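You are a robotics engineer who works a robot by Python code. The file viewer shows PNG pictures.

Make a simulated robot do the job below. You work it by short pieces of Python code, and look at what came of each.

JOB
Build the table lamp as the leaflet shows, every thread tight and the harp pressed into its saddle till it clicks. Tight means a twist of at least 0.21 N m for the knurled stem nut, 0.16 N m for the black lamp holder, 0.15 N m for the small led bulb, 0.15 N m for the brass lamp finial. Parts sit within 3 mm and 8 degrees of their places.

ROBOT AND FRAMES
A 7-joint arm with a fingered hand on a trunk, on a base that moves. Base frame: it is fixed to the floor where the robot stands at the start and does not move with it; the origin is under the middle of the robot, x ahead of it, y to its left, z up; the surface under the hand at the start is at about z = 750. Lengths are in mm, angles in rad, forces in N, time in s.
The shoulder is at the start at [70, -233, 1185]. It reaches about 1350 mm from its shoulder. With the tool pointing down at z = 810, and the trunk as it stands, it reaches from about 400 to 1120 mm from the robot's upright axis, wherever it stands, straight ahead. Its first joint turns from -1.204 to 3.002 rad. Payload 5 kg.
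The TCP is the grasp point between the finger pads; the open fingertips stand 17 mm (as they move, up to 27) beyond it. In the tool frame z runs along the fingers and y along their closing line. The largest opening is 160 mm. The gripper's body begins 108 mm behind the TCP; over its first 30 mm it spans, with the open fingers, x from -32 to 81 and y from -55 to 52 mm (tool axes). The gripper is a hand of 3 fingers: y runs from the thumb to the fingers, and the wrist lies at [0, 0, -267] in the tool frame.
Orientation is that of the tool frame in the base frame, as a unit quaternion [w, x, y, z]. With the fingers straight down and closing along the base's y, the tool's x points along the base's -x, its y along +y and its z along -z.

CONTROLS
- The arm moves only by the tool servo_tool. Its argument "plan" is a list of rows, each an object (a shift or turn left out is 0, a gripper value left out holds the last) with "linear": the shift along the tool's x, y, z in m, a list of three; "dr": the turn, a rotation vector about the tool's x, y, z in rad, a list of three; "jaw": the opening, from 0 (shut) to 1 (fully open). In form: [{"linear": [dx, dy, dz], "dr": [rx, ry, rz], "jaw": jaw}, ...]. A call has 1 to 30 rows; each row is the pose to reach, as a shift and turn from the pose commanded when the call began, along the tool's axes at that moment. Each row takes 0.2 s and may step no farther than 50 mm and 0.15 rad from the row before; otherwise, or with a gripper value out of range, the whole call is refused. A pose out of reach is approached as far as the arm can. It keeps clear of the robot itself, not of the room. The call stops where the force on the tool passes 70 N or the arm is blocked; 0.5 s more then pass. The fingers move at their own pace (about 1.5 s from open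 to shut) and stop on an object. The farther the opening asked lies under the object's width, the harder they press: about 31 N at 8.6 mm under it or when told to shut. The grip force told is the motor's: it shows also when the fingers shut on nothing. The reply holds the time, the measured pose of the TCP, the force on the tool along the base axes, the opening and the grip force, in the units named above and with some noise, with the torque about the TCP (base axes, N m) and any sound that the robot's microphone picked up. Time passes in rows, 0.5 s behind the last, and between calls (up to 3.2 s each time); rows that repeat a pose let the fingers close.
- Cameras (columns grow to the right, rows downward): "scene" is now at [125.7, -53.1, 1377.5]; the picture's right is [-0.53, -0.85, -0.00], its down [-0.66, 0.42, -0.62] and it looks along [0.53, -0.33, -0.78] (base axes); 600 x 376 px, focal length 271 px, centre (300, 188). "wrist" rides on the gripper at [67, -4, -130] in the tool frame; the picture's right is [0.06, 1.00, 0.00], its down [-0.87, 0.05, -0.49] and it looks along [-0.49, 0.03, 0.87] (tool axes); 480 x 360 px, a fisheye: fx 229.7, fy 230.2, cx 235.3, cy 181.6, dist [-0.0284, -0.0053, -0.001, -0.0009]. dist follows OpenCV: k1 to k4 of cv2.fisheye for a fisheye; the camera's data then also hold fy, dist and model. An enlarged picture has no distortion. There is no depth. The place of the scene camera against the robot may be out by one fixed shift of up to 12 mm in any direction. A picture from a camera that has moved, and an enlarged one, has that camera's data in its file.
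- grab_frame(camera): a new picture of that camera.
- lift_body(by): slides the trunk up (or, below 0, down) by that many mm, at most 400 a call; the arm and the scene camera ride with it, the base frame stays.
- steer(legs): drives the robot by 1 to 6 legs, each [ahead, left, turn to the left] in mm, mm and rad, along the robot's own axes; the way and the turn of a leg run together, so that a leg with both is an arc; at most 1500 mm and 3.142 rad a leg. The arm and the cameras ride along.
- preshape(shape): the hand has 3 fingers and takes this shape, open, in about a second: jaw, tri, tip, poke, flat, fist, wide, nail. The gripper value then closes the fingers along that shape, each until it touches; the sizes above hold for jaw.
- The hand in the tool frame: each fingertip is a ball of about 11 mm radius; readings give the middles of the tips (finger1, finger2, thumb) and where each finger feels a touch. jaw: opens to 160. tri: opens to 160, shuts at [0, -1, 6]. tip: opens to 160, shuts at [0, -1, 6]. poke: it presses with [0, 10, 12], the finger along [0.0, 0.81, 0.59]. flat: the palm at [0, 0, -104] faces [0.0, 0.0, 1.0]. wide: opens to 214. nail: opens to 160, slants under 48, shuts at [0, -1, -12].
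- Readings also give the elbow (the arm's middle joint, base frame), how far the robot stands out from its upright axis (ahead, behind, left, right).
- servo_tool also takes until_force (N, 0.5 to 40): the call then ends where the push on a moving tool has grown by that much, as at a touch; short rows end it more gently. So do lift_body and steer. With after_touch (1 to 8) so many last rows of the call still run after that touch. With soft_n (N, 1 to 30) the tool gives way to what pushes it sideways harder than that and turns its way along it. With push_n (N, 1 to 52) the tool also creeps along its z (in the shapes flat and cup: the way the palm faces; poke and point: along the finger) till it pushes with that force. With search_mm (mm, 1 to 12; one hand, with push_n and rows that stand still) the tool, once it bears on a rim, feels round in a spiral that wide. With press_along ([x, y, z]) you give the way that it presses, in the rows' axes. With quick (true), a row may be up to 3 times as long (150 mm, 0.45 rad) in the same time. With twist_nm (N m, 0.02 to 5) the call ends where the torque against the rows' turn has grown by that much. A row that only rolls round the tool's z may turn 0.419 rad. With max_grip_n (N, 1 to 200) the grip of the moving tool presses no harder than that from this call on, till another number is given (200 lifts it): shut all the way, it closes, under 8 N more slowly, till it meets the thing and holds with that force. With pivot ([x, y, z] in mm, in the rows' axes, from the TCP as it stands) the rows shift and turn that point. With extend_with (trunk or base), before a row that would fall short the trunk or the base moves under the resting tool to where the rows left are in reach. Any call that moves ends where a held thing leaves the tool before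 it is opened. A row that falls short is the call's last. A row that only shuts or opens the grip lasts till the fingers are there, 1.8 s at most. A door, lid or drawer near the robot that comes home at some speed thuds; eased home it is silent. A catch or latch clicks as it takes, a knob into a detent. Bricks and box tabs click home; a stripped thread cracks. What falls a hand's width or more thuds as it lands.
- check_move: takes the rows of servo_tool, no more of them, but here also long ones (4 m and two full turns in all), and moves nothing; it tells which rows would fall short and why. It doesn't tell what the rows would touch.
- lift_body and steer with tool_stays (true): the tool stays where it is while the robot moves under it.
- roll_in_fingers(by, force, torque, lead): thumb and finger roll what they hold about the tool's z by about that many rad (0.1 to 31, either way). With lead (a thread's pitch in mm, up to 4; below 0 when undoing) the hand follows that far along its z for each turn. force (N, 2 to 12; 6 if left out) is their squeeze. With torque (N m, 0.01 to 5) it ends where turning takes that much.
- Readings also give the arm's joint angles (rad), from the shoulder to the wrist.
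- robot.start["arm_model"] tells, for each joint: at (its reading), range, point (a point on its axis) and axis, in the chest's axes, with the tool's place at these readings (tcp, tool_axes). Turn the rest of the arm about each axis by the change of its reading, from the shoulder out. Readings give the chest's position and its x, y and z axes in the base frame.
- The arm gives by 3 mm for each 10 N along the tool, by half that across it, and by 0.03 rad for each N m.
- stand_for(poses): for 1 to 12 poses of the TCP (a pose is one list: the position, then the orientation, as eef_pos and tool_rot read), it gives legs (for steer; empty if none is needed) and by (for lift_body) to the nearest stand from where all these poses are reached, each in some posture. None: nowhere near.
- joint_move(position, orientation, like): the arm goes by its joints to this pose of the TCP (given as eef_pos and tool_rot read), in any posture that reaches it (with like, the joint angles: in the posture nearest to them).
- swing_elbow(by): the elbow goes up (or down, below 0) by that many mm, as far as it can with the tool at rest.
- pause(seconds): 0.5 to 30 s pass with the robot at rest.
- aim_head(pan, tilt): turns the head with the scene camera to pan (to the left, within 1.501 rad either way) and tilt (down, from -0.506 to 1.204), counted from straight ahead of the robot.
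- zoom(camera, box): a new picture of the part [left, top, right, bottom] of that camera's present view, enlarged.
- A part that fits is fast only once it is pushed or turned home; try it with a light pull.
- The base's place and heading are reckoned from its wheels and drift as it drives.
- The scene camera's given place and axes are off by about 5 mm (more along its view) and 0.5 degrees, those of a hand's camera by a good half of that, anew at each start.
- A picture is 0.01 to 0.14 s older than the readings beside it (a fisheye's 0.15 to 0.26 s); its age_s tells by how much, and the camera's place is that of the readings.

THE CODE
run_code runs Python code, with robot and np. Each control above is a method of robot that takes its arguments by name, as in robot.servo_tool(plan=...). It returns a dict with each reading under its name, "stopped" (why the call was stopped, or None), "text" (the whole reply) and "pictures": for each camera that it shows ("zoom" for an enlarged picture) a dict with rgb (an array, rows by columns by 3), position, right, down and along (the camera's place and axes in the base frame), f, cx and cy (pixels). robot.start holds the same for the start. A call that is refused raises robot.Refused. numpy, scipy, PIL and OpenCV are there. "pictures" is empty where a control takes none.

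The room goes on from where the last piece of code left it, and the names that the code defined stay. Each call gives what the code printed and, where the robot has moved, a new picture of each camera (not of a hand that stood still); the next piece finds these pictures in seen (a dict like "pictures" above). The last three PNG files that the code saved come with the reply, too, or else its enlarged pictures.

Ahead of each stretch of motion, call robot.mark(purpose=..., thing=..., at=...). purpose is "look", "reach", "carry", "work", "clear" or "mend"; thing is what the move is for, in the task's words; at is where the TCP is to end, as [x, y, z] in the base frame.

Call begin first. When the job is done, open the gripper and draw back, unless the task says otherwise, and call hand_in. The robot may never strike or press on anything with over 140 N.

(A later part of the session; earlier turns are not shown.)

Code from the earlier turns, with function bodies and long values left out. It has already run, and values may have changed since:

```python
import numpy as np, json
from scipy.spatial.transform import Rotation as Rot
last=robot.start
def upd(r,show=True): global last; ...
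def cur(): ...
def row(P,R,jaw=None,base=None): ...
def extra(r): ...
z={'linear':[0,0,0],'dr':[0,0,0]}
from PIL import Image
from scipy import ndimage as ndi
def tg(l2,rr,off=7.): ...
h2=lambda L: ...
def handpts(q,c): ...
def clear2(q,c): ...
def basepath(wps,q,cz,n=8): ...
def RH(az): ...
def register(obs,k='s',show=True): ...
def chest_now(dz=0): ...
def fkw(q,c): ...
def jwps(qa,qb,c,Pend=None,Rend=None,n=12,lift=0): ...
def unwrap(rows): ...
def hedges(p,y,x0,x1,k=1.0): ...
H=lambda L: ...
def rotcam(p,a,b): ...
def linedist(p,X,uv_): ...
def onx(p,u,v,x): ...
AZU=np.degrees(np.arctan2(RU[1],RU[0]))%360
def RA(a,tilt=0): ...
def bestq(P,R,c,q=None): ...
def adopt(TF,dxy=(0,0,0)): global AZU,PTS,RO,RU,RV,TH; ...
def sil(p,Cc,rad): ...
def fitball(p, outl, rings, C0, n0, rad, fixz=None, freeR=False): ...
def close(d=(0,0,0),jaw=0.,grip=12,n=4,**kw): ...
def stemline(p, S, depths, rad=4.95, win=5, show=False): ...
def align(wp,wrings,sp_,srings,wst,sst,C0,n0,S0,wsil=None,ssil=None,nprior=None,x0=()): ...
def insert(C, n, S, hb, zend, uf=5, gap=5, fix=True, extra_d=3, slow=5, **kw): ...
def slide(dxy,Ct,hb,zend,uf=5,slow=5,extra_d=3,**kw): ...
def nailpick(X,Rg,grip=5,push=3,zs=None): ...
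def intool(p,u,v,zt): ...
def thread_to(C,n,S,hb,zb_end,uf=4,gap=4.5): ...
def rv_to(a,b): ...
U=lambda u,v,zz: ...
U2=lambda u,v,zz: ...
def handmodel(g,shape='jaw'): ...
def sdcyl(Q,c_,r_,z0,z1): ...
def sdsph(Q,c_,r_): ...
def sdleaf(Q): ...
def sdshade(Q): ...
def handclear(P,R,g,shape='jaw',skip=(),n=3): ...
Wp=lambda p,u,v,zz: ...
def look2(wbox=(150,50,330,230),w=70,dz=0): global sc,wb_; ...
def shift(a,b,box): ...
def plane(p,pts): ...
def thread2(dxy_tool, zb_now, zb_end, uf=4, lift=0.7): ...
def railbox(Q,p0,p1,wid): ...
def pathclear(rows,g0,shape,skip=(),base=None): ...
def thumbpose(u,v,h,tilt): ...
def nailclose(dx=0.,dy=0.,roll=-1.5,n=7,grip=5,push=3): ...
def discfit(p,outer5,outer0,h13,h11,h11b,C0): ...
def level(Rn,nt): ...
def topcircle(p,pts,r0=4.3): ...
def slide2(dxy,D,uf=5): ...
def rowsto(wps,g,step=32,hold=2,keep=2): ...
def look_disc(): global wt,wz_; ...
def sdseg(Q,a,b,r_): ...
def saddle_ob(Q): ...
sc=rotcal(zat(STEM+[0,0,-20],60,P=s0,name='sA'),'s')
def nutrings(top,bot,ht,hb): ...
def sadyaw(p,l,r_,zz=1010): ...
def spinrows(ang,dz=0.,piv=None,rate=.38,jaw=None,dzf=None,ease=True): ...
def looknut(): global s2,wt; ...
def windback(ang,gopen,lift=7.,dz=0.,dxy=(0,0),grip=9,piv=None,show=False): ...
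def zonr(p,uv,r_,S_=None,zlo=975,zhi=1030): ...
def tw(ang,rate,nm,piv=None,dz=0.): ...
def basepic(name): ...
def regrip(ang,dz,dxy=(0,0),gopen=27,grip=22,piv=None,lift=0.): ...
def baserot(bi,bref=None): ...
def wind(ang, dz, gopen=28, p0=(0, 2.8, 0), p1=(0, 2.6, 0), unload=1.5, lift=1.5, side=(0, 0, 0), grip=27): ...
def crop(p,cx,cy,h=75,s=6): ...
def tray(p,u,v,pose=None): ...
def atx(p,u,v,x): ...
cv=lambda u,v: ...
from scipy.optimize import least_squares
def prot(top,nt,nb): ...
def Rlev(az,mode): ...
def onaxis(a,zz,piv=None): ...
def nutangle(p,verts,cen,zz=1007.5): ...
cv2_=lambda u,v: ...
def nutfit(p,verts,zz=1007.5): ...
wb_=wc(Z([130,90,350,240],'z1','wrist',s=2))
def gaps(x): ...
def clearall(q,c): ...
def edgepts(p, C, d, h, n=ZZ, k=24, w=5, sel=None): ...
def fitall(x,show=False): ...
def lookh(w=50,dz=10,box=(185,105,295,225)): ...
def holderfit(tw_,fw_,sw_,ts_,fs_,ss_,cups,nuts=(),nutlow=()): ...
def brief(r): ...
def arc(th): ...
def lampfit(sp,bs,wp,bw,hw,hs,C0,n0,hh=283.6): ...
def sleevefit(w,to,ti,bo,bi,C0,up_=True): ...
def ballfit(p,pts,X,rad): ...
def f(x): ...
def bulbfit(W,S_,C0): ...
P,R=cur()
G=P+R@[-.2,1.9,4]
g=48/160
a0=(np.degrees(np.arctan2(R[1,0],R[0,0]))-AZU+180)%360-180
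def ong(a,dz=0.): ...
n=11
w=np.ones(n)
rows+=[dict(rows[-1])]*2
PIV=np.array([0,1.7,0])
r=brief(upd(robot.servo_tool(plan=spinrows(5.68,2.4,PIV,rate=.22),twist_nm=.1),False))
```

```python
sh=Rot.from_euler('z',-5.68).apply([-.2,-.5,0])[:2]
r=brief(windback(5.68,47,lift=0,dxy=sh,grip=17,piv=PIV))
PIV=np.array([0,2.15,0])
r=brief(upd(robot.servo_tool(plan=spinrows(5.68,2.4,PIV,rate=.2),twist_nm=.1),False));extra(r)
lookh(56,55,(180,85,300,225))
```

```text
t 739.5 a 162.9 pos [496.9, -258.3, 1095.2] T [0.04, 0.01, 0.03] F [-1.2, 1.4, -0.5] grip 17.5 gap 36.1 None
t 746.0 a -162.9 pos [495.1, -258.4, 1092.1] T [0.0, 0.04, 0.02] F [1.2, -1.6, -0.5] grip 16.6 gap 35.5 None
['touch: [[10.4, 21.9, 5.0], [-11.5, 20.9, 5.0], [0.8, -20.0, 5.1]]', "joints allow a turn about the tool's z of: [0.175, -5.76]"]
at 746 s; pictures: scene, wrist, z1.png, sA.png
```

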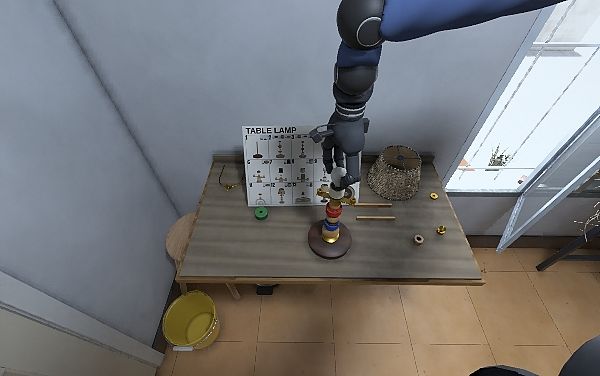

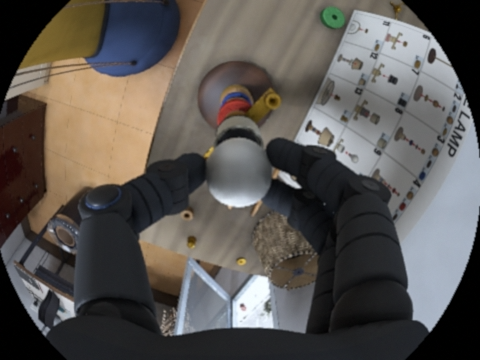

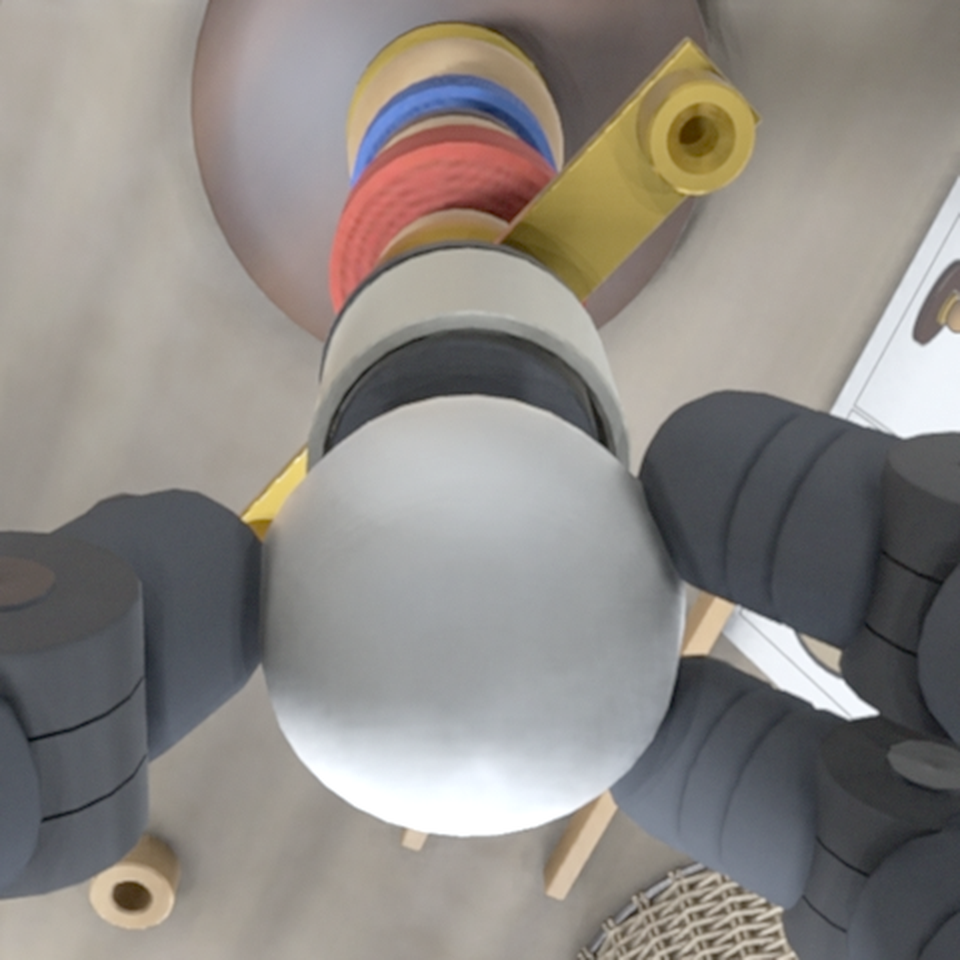

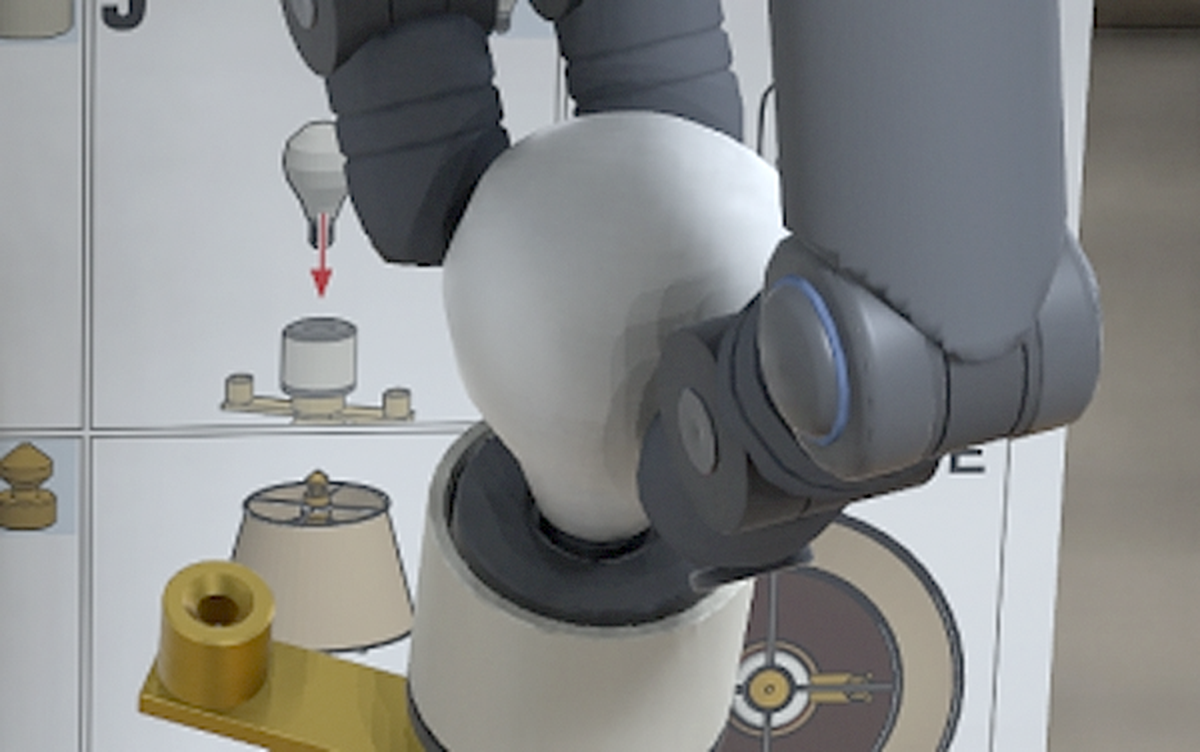

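```python
r=brief(windback(5.68,47,lift=0,grip=18,piv=PIV))
r=brief(upd(robot.servo_tool(plan=spinrows(3.3,1.5,PIV,rate=.115),twist_nm=.09),False));extra(r)
lookh(56,55,(180,85,300,225))
```

```text
t 752.0 a 162.9 pos [496.6, -259.0, 1092.3] T [0.06, 0.04, 0.05] F [0.2, -0.5, 0.2] grip 14.8 gap 37.1 None
t 758.3 a -26.0 pos [498.4, -260.7, 1090.4] T [-0.07, -0.07, 0.06] F [4.2, 1.0, -0.8] grip 18.0 gap 36.4 None
['touch: [[12.6, 20.6, 5.3], [-12.1, 21.1, 5.2], [-0.1, -19.9, 5.6]]', "joints allow a turn about the tool's z of: [2.443, -3.491]"]
at 758 s; pictures: scene, wrist, z1.png, sA.png
```

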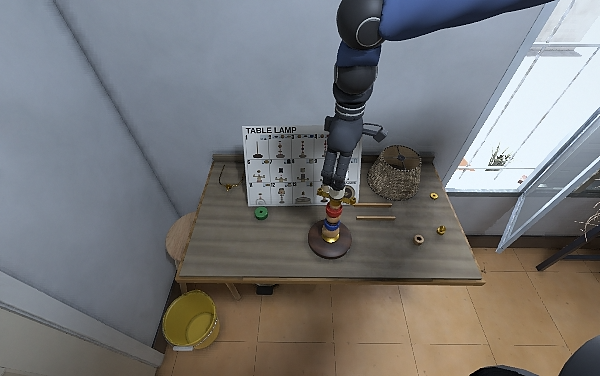

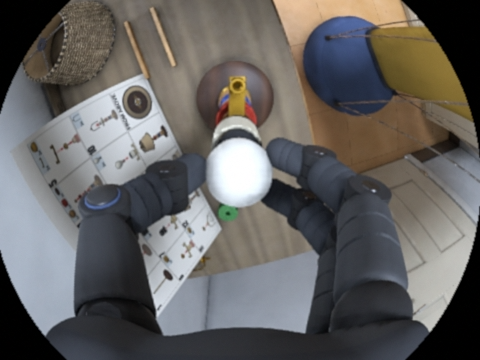

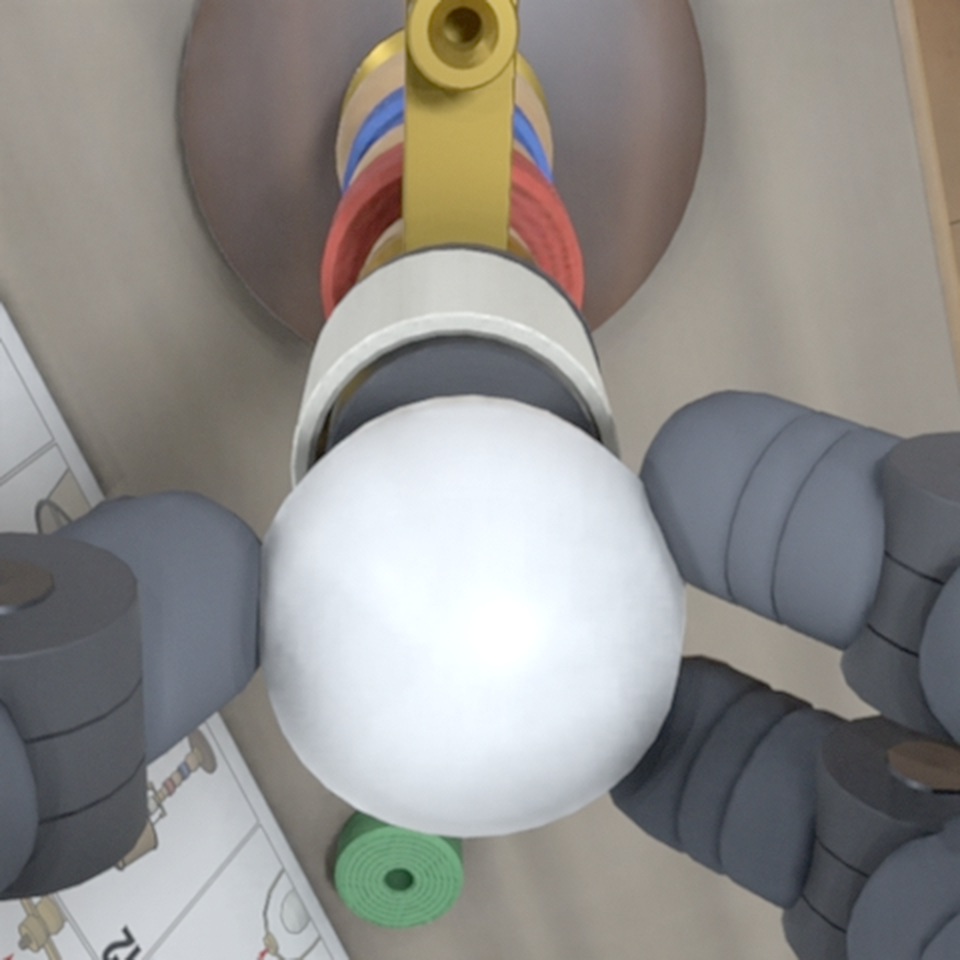

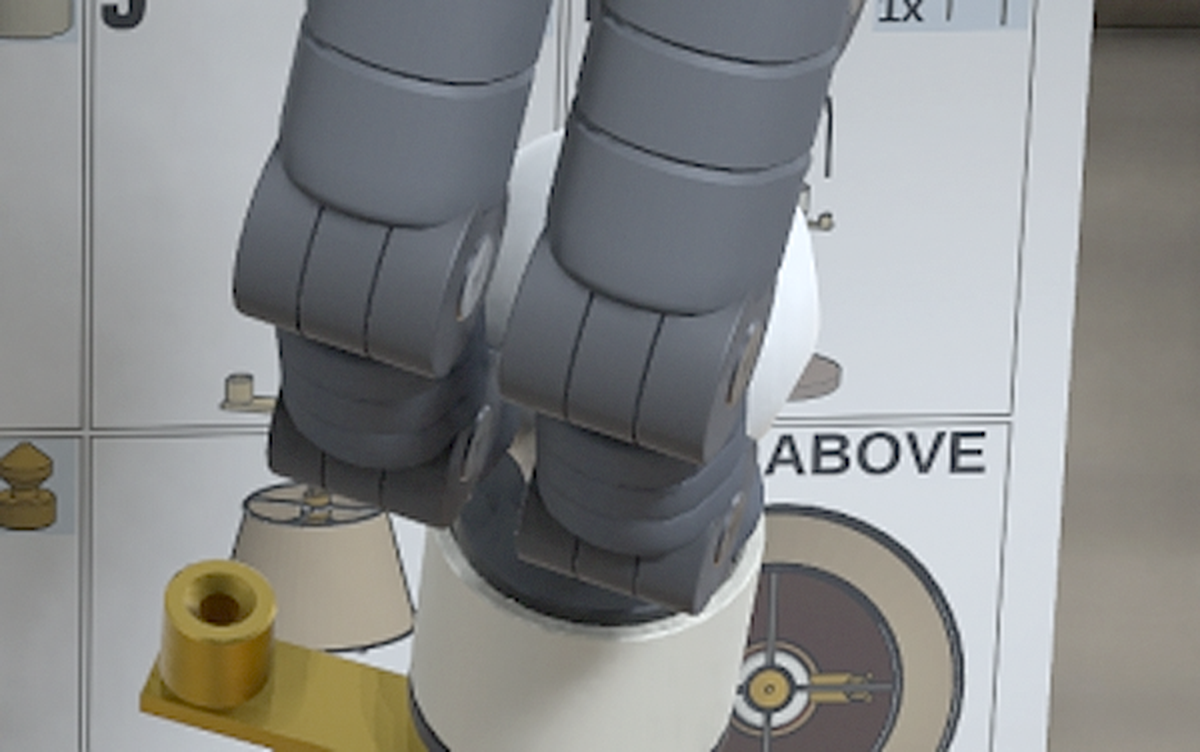

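```python
rows=spinrows(2.35,1.05,PIV,rate=.1)
for i,rw in enumerate(rows):
    k=min(1,(i+1)/2);rw['linear']=[float(v) for v in np.array(rw['linear'])+np.array([-.4,-.6,0])*k/1000]
r=brief(upd(robot.servo_tool(plan=rows,twist_nm=.09),False));extra(r)
lookh(56,55,(180,85,300,225))
```

```text
t 760.8 a -73.6 pos [496.2, -263.1, 1090.2] T [-0.04, 0.03, -0.22] F [-1.0, 0.5, 0.4] grip 18.1 gap 36.6 stopped in row 11: the torque grew by the amount asked; the commanded pose is now the measured one
['touch: [[12.2, 22.1, 3.2], [-11.0, 21.1, 4.3], [1.4, -20.7, 5.4]]', "joints allow a turn about the tool's z of: [1.745, -4.363]", 'stopped in row 11: the torque grew by the amount asked; the commanded pose is now the measured one']
at 761 s; pictures: scene, wrist, z1.png, sA.png
```

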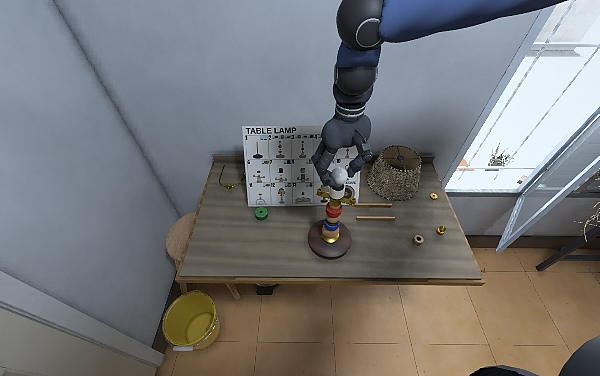

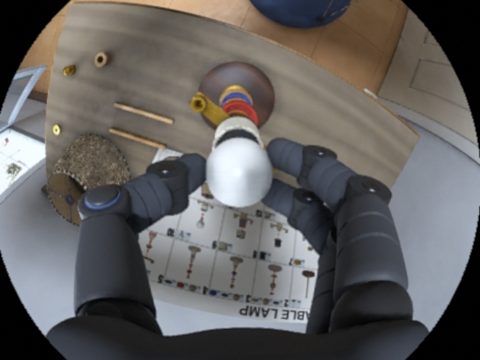

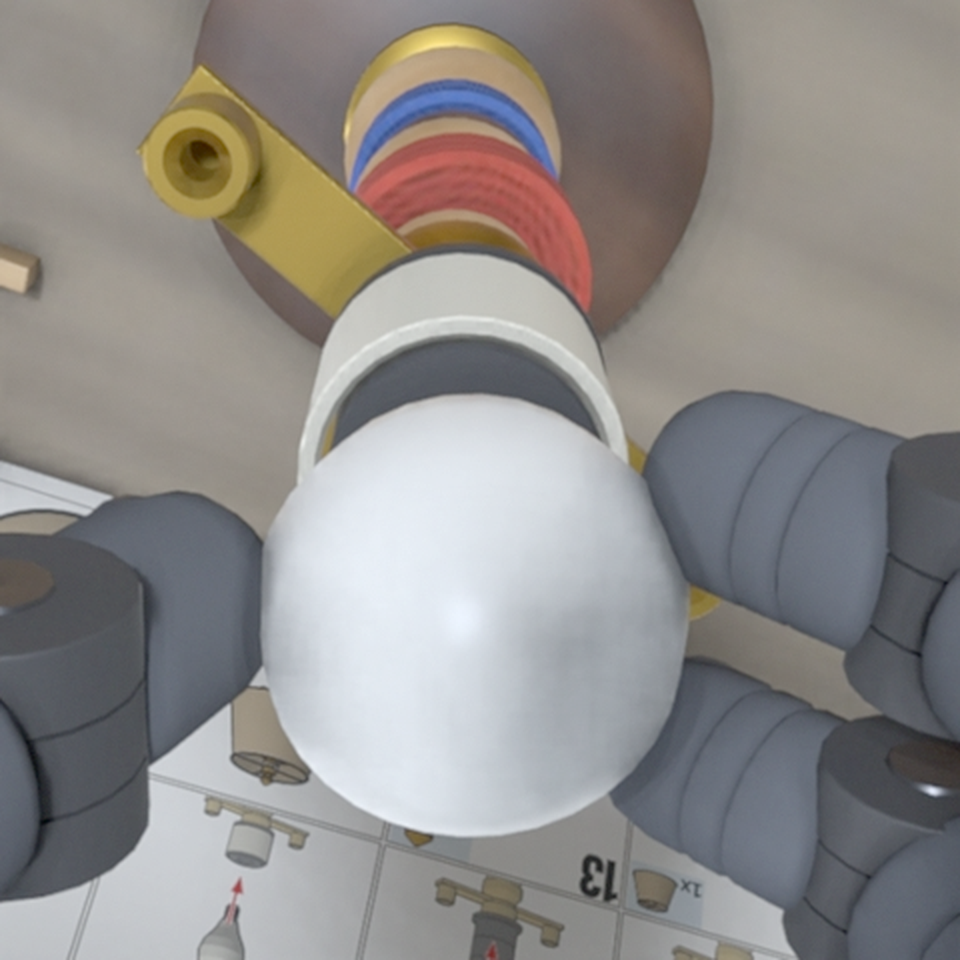

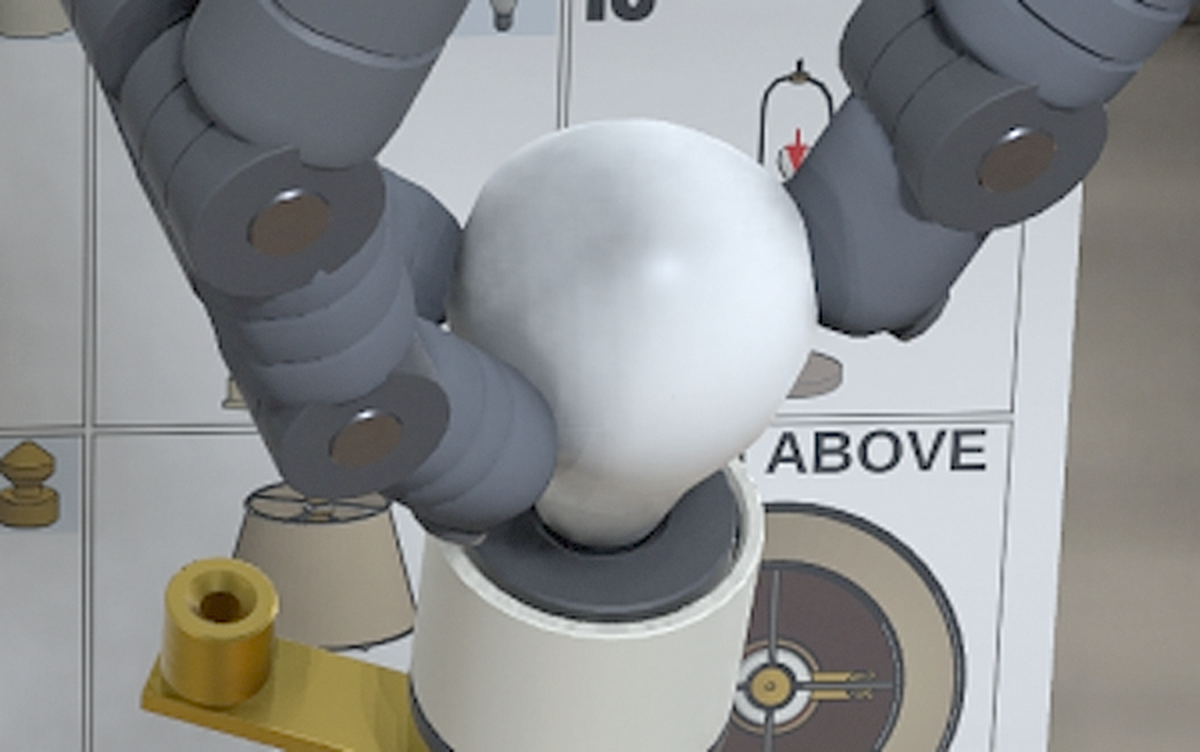

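```python
r=tw(.04,.02,.35,piv=PIV)
t0=last['wrist_torque'][2]
if not r['stopped']:
    r=tw(.24,.02,float(np.clip(.28-t0,.1,.36)),piv=PIV)
lookh(56,55,(180,85,300,225))
```

```text
t 761.5 a -75.4 pos [495.9, -262.8, 1090.2] T [-0.03, 0.01, 0.08] F [1.2, -1.5, 0.7] grip 18.1 gap 36.6 None
t 765.9 a -84.0 pos [495.7, -262.8, 1090.1] T [-0.01, 0.05, 0.21] F [-1.1, 1.7, 1.2] grip 17.8 gap 36.5 stopped in row 9: the torque grew by the amount asked; the commanded pose is now the measured one
at 766 s; pictures: scene, wrist, z1.png, sA.png
```

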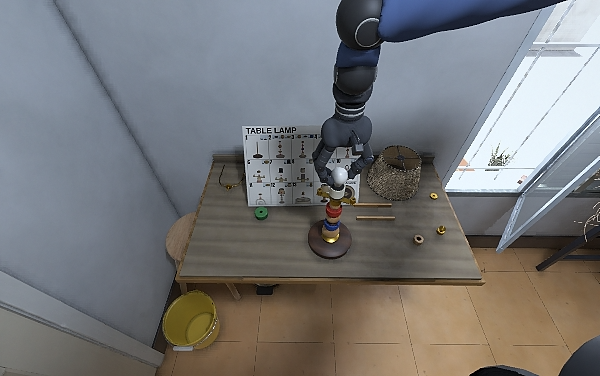

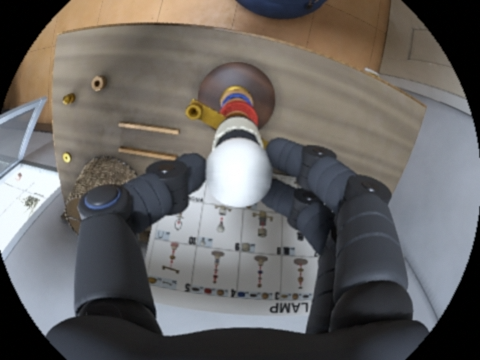

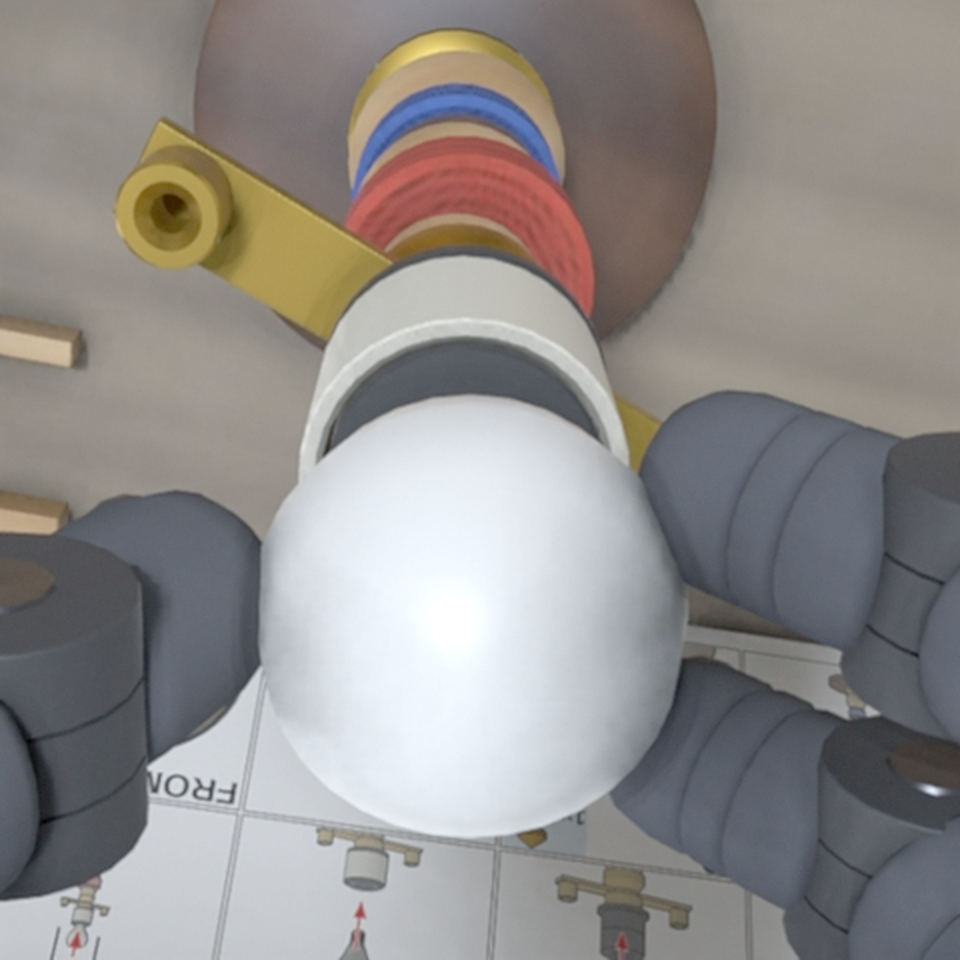

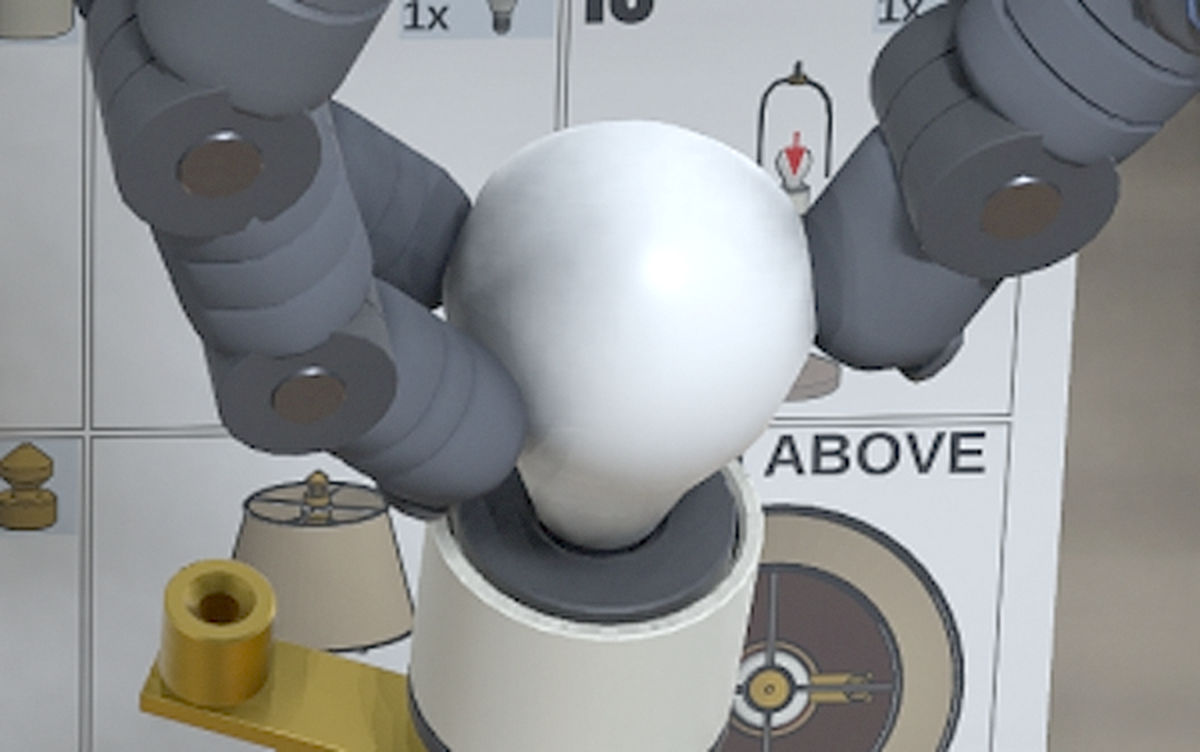

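```python
r=tw(.1,.017,.11,piv=PIV);extra(r)
print(last['chest position'],last['trunk travel left (down, up)'])
```

```text
t 768.1 a -89.7 pos [496.6, -262.1, 1090.5] T [-0.05, 0.02, 0.23] F [-0.1, -1.4, 0.5] grip 17.9 gap 36.5 None
['touch: [[12.2, 22.0, 3.7], [-11.2, 20.5, 3.4], [0.9, -20.0, 4.7]]', "joints allow a turn about the tool's z of: [1.396, -4.538]"]
[111.4, 246.4, 1403.7] [-794.0, 146.0]
at 768 s; pictures: scene, wrist
```

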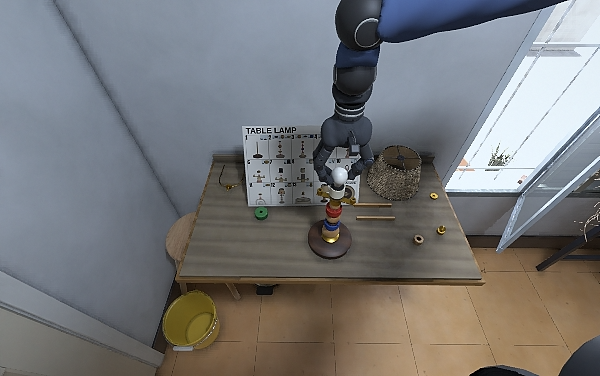

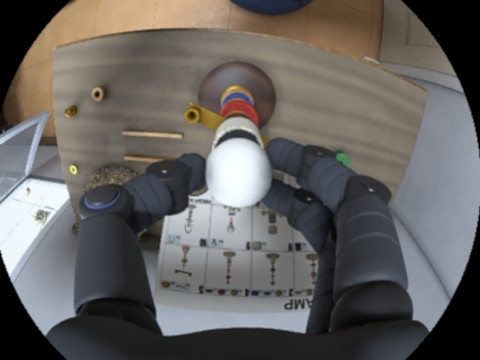

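```python
wprev,sprev=wb_,sc
lookh(56,55,(180,85,300,225))
def outline(p,c0,r0):
    im=ndi.gaussian_filter(p['rgb'].astype(float),(.6,.6,0));th=np.radians(np.arange(0,360,1.));s=np.arange(r0-9,r0+9,.05);out=[]
    for t in th:
        L=np.array(c0)+s[:,None]*[np.cos(t),np.sin(t)];v=np.stack([ndi.map_coordinates(im[...,j],[L[:,1],L[:,0]],order=1) for j in range(3)],1);g=np.linalg.norm(np.gradient(v,axis=0),axis=1);out.append(s[g.argmax()])
    return np.array(out)
o1=outline(wprev,(236,308),108);o2=outline(wb_,(236,308),108)
import PIL.ImageDraw as ID
im=Image.new('RGB',(1440,500),'white');d=ID.Draw(im)
for o,c_ in((o1,'red'),(o2,'blue')):
    hp=o-ndi.gaussian_filter1d(o,8,mode='wrap');d.line([(i*4,250-200*np.clip(v,-1,1)) for i,v in enumerate(hp)],fill=c_,width=2)
im.save('pl.png')
```

```text
at 768 s; pictures: z1.png, sA.png, pl.png
```

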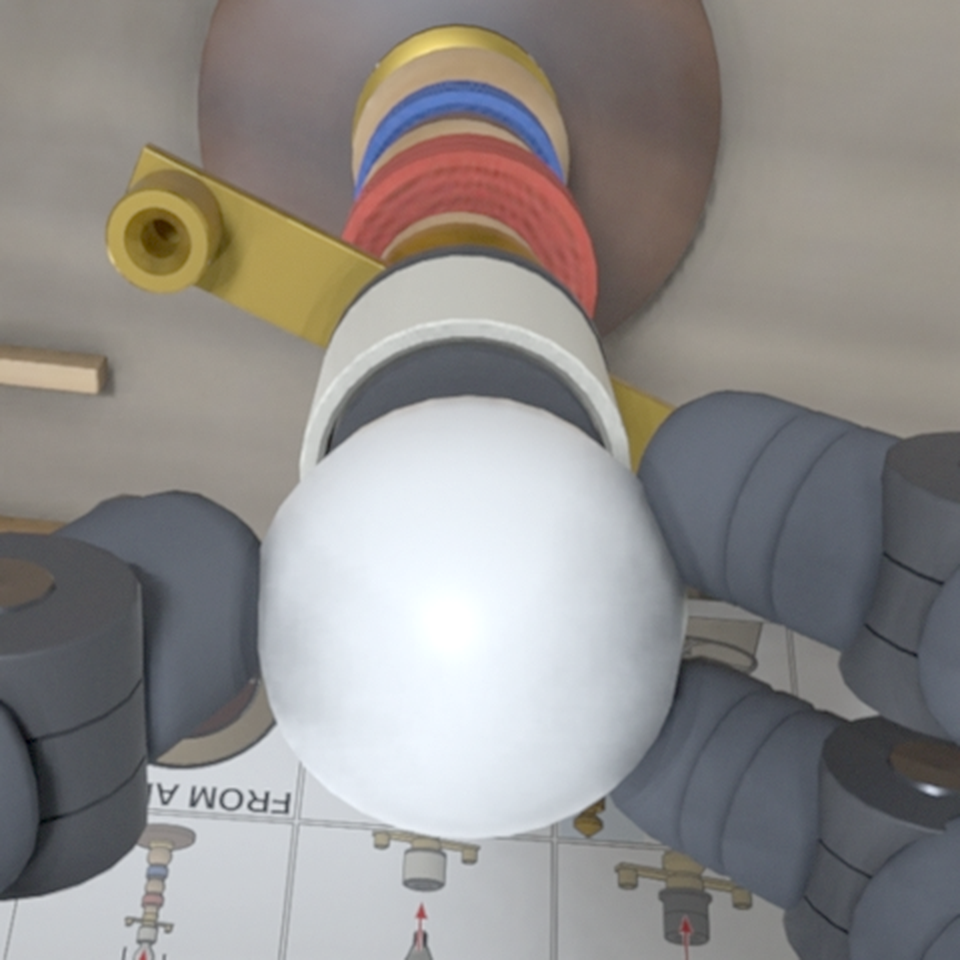

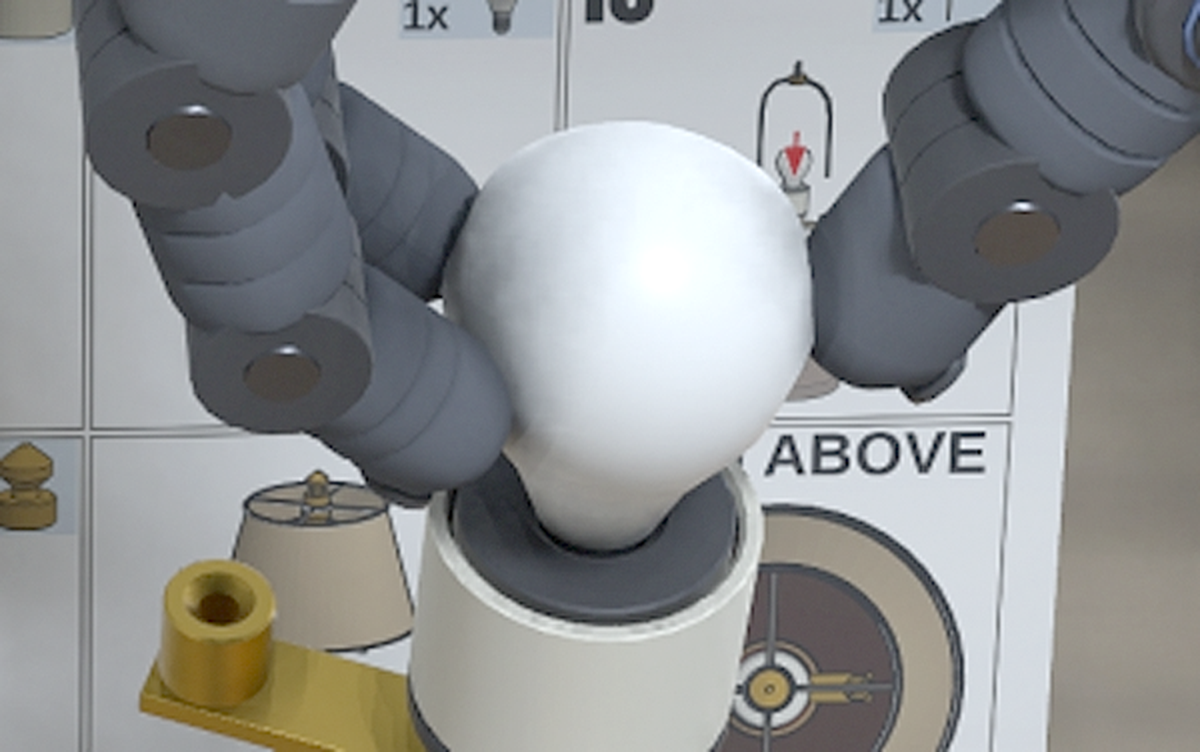

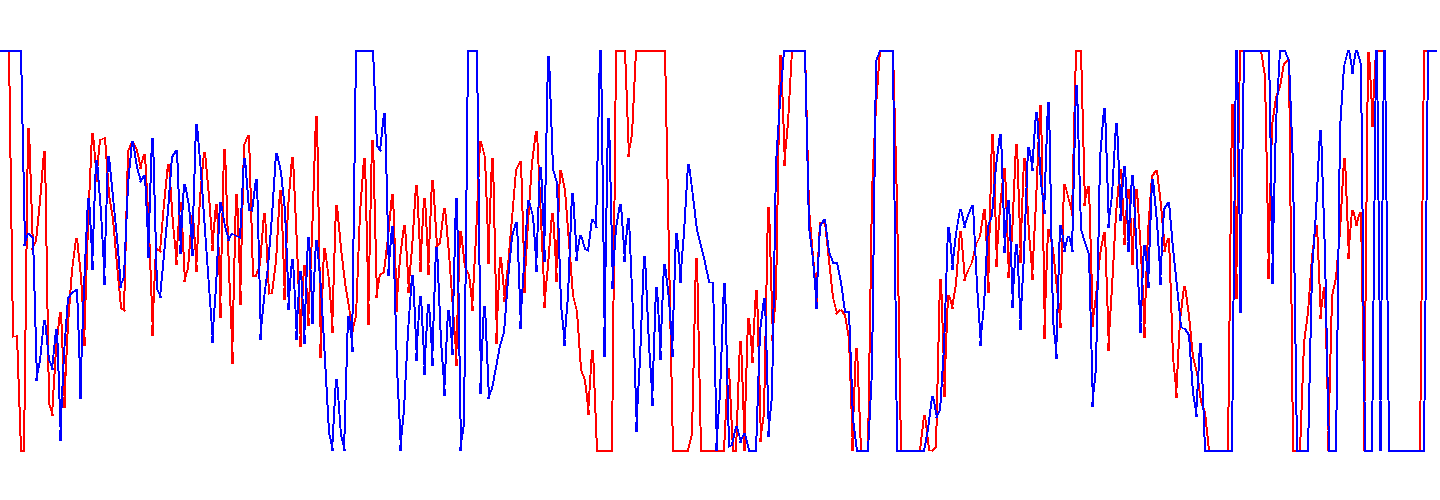

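```python
def outl(p,c0,r0,th):
    im=(p['rgb'].astype(float)/255).mean(2)**2.2;s=np.arange(r0-5,r0+5,.05);out=[]
    for t in np.radians(th):
        L=np.array(c0)+s[:,None]*[np.cos(t),np.sin(t)];v=ndi.map_coordinates(im,[L[:,1],L[:,0]],order=1);a,b=v[:25].mean(),v[-25:].mean();out.append(s[0]+((v-b)/(a-b)).sum()*.05)
    out=np.array(out);A=np.stack([np.ones(len(th)),np.cos(np.radians(th)),np.sin(np.radians(th))],1);return out-A@np.linalg.lstsq(A,out,rcond=None)[0]
th=np.arange(232,303,.5)
im=Image.new('RGB',(1440,500),'white');d=ID.Draw(im)
for p,c_ in((wprev,'red'),(wb_,'blue')):
    o=ndi.gaussian_filter1d(outl(p,(236,307),109.5,th),1.5);d.line([(i*10,250-400*v) for i,v in enumerate(o)],fill=c_,width=2)
im.save('pl.png')
```

```text
at 768 s; pictures: pl.png
```

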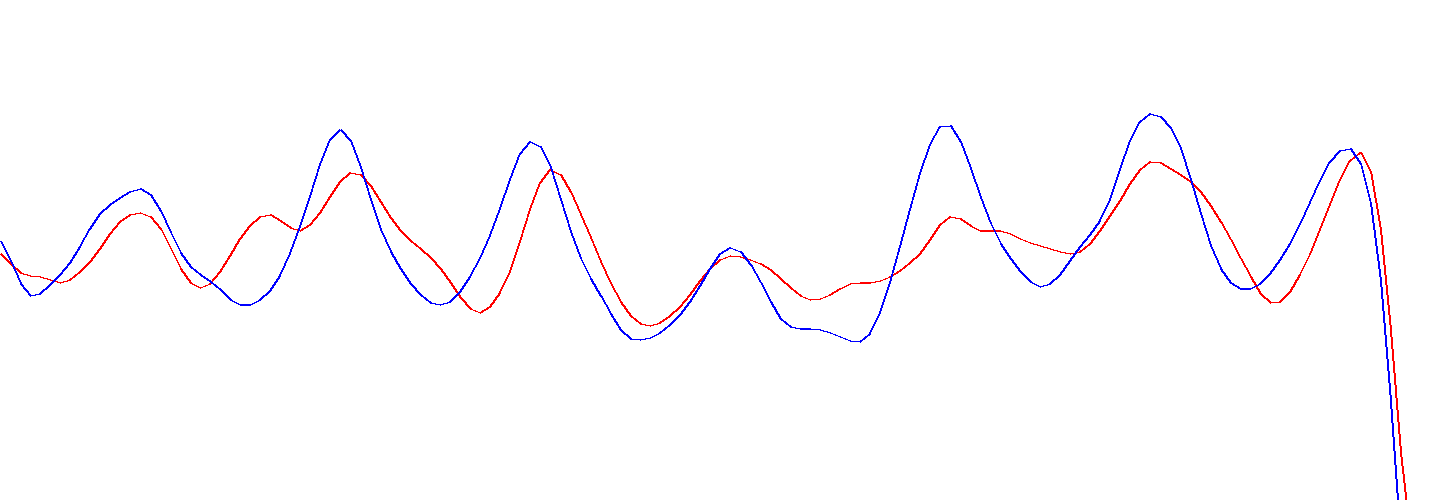

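```python
def arcres(p,pts,th,w=2.5):
    Q=np.array(H(pts));r_=least_squares(lambda x:np.hypot(*(Q-x[:2]).T)-x[2],[*Q.mean(0)+[0,60],70]).x
    im=(p['rgb'].astype(float)/255).mean(2)**2.2;s=np.arange(r_[2]-w,r_[2]+w,.05);out=[]
    for t in np.radians(th):
        L=r_[:2]+s[:,None]*[np.cos(t),np.sin(t)];v=ndi.map_coordinates(im,[L[:,1],L[:,0]],order=1);a,b=v[:10].mean(),v[-10:].mean();out.append(s[0]+((v-b)/(a-b)).sum()*.05)
    out=np.array(out);x_=(th-th.mean())/40;return out-np.polyval(np.polyfit(x_,out,4),x_)
th=np.arange(225,316,.5)
im=Image.new('RGB',(1440,600),'white');d=ID.Draw(im)
for p,c_,pts in ((wprev,'red',[(465,336),(400,353),(345,400),(530,353),(585,405)]),(wb_,'blue',[(466,338),(400,355),(347,400),(530,354),(587,405)])):
    o=ndi.gaussian_filter1d(arcres(p,pts,th,3.2),1.5);d.line([(i*7.5,150-300*v) for i,v in enumerate(o)],fill=c_,width=2)
th=np.arange(45,136,.5)
for p,c_ in ((sprev,'red'),(sc,'blue')):
    pts=[(470,578),(520,608),(600,621),(670,608),(720,570)]
    Q=np.array(H(pts));im2=(p['rgb'].astype(float)/255).mean(2)**2.2;xs=np.arange(238,358,.67);yy=np.polyval(np.polyfit(Q[:,0],Q[:,1],4),xs);s=np.arange(-3,3,.05);out=[]
    for x_,y_ in zip(xs,yy):
        v=ndi.map_coordinates(im2,[y_+s,x_+0*s],order=1);a,b=v[:10].mean(),v[-10:].mean();out.append(y_-3+((v-b)/(a-b)).sum()*.05)
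    out=np.array(out);k=(xs-xs.mean())/60;o=ndi.gaussian_filter1d(out-np.polyval(np.polyfit(k,out,6),k),1.5);d.line([(i*7.5,450-300*v) for i,v in enumerate(o)],fill=c_,width=2)
im.save('pl.png')
```

```text
at 768 s; pictures: pl.png
```

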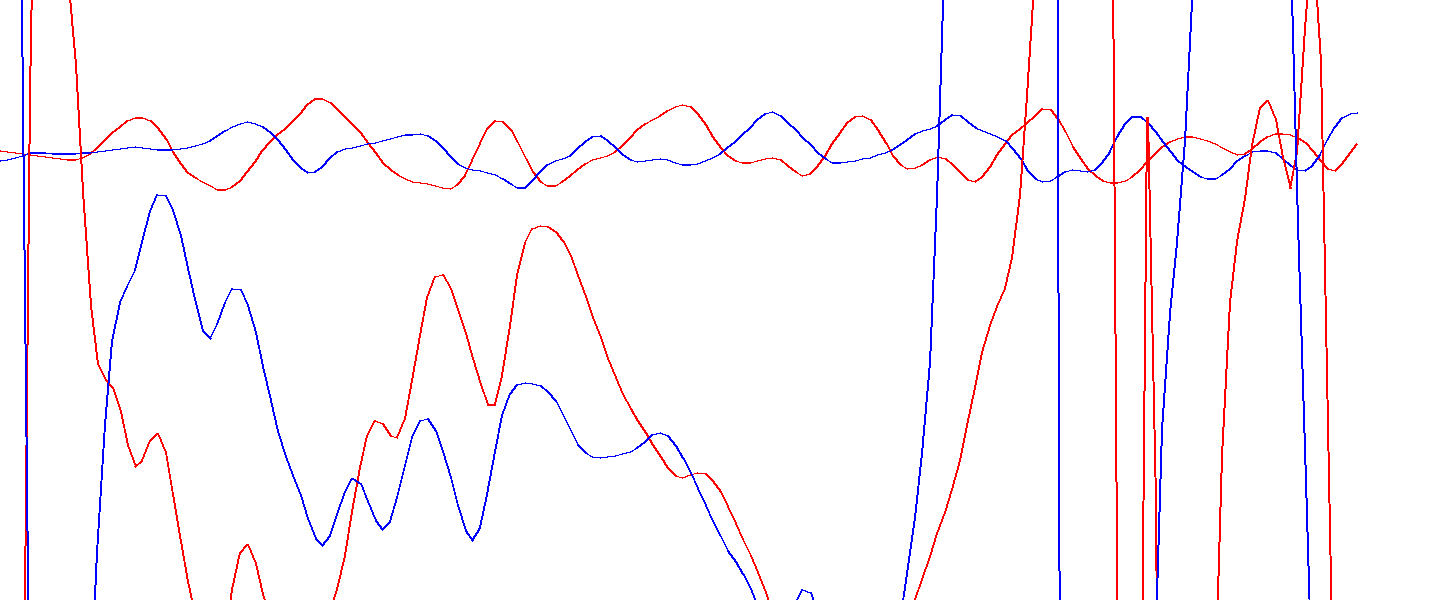

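```python
wprev=wb_
r=tw(.36,.02,.13,piv=PIV,dz=.3);extra(r)
lookh(56,55,(180,85,300,225))
```

```text
t 770.0 a -93.7 pos [496.2, -261.4, 1089.6] T [-0.04, 0.01, 0.32] F [-1.4, 2.2, 1.6] grip 17.8 gap 36.2 stopped in row 5: the torque grew by the amount asked; the commanded pose is now the measured one
['touch: [[10.6, 20.8, 3.4], [-12.1, 20.9, 3.9], [-1.7, -19.8, 4.9]]', "joints allow a turn about the tool's z of: [1.222, -4.712]", 'stopped in row 5: the torque grew by the amount asked; the commanded pose is now the measured one']
at 770 s; pictures: scene, wrist, z1.png, sA.png
```

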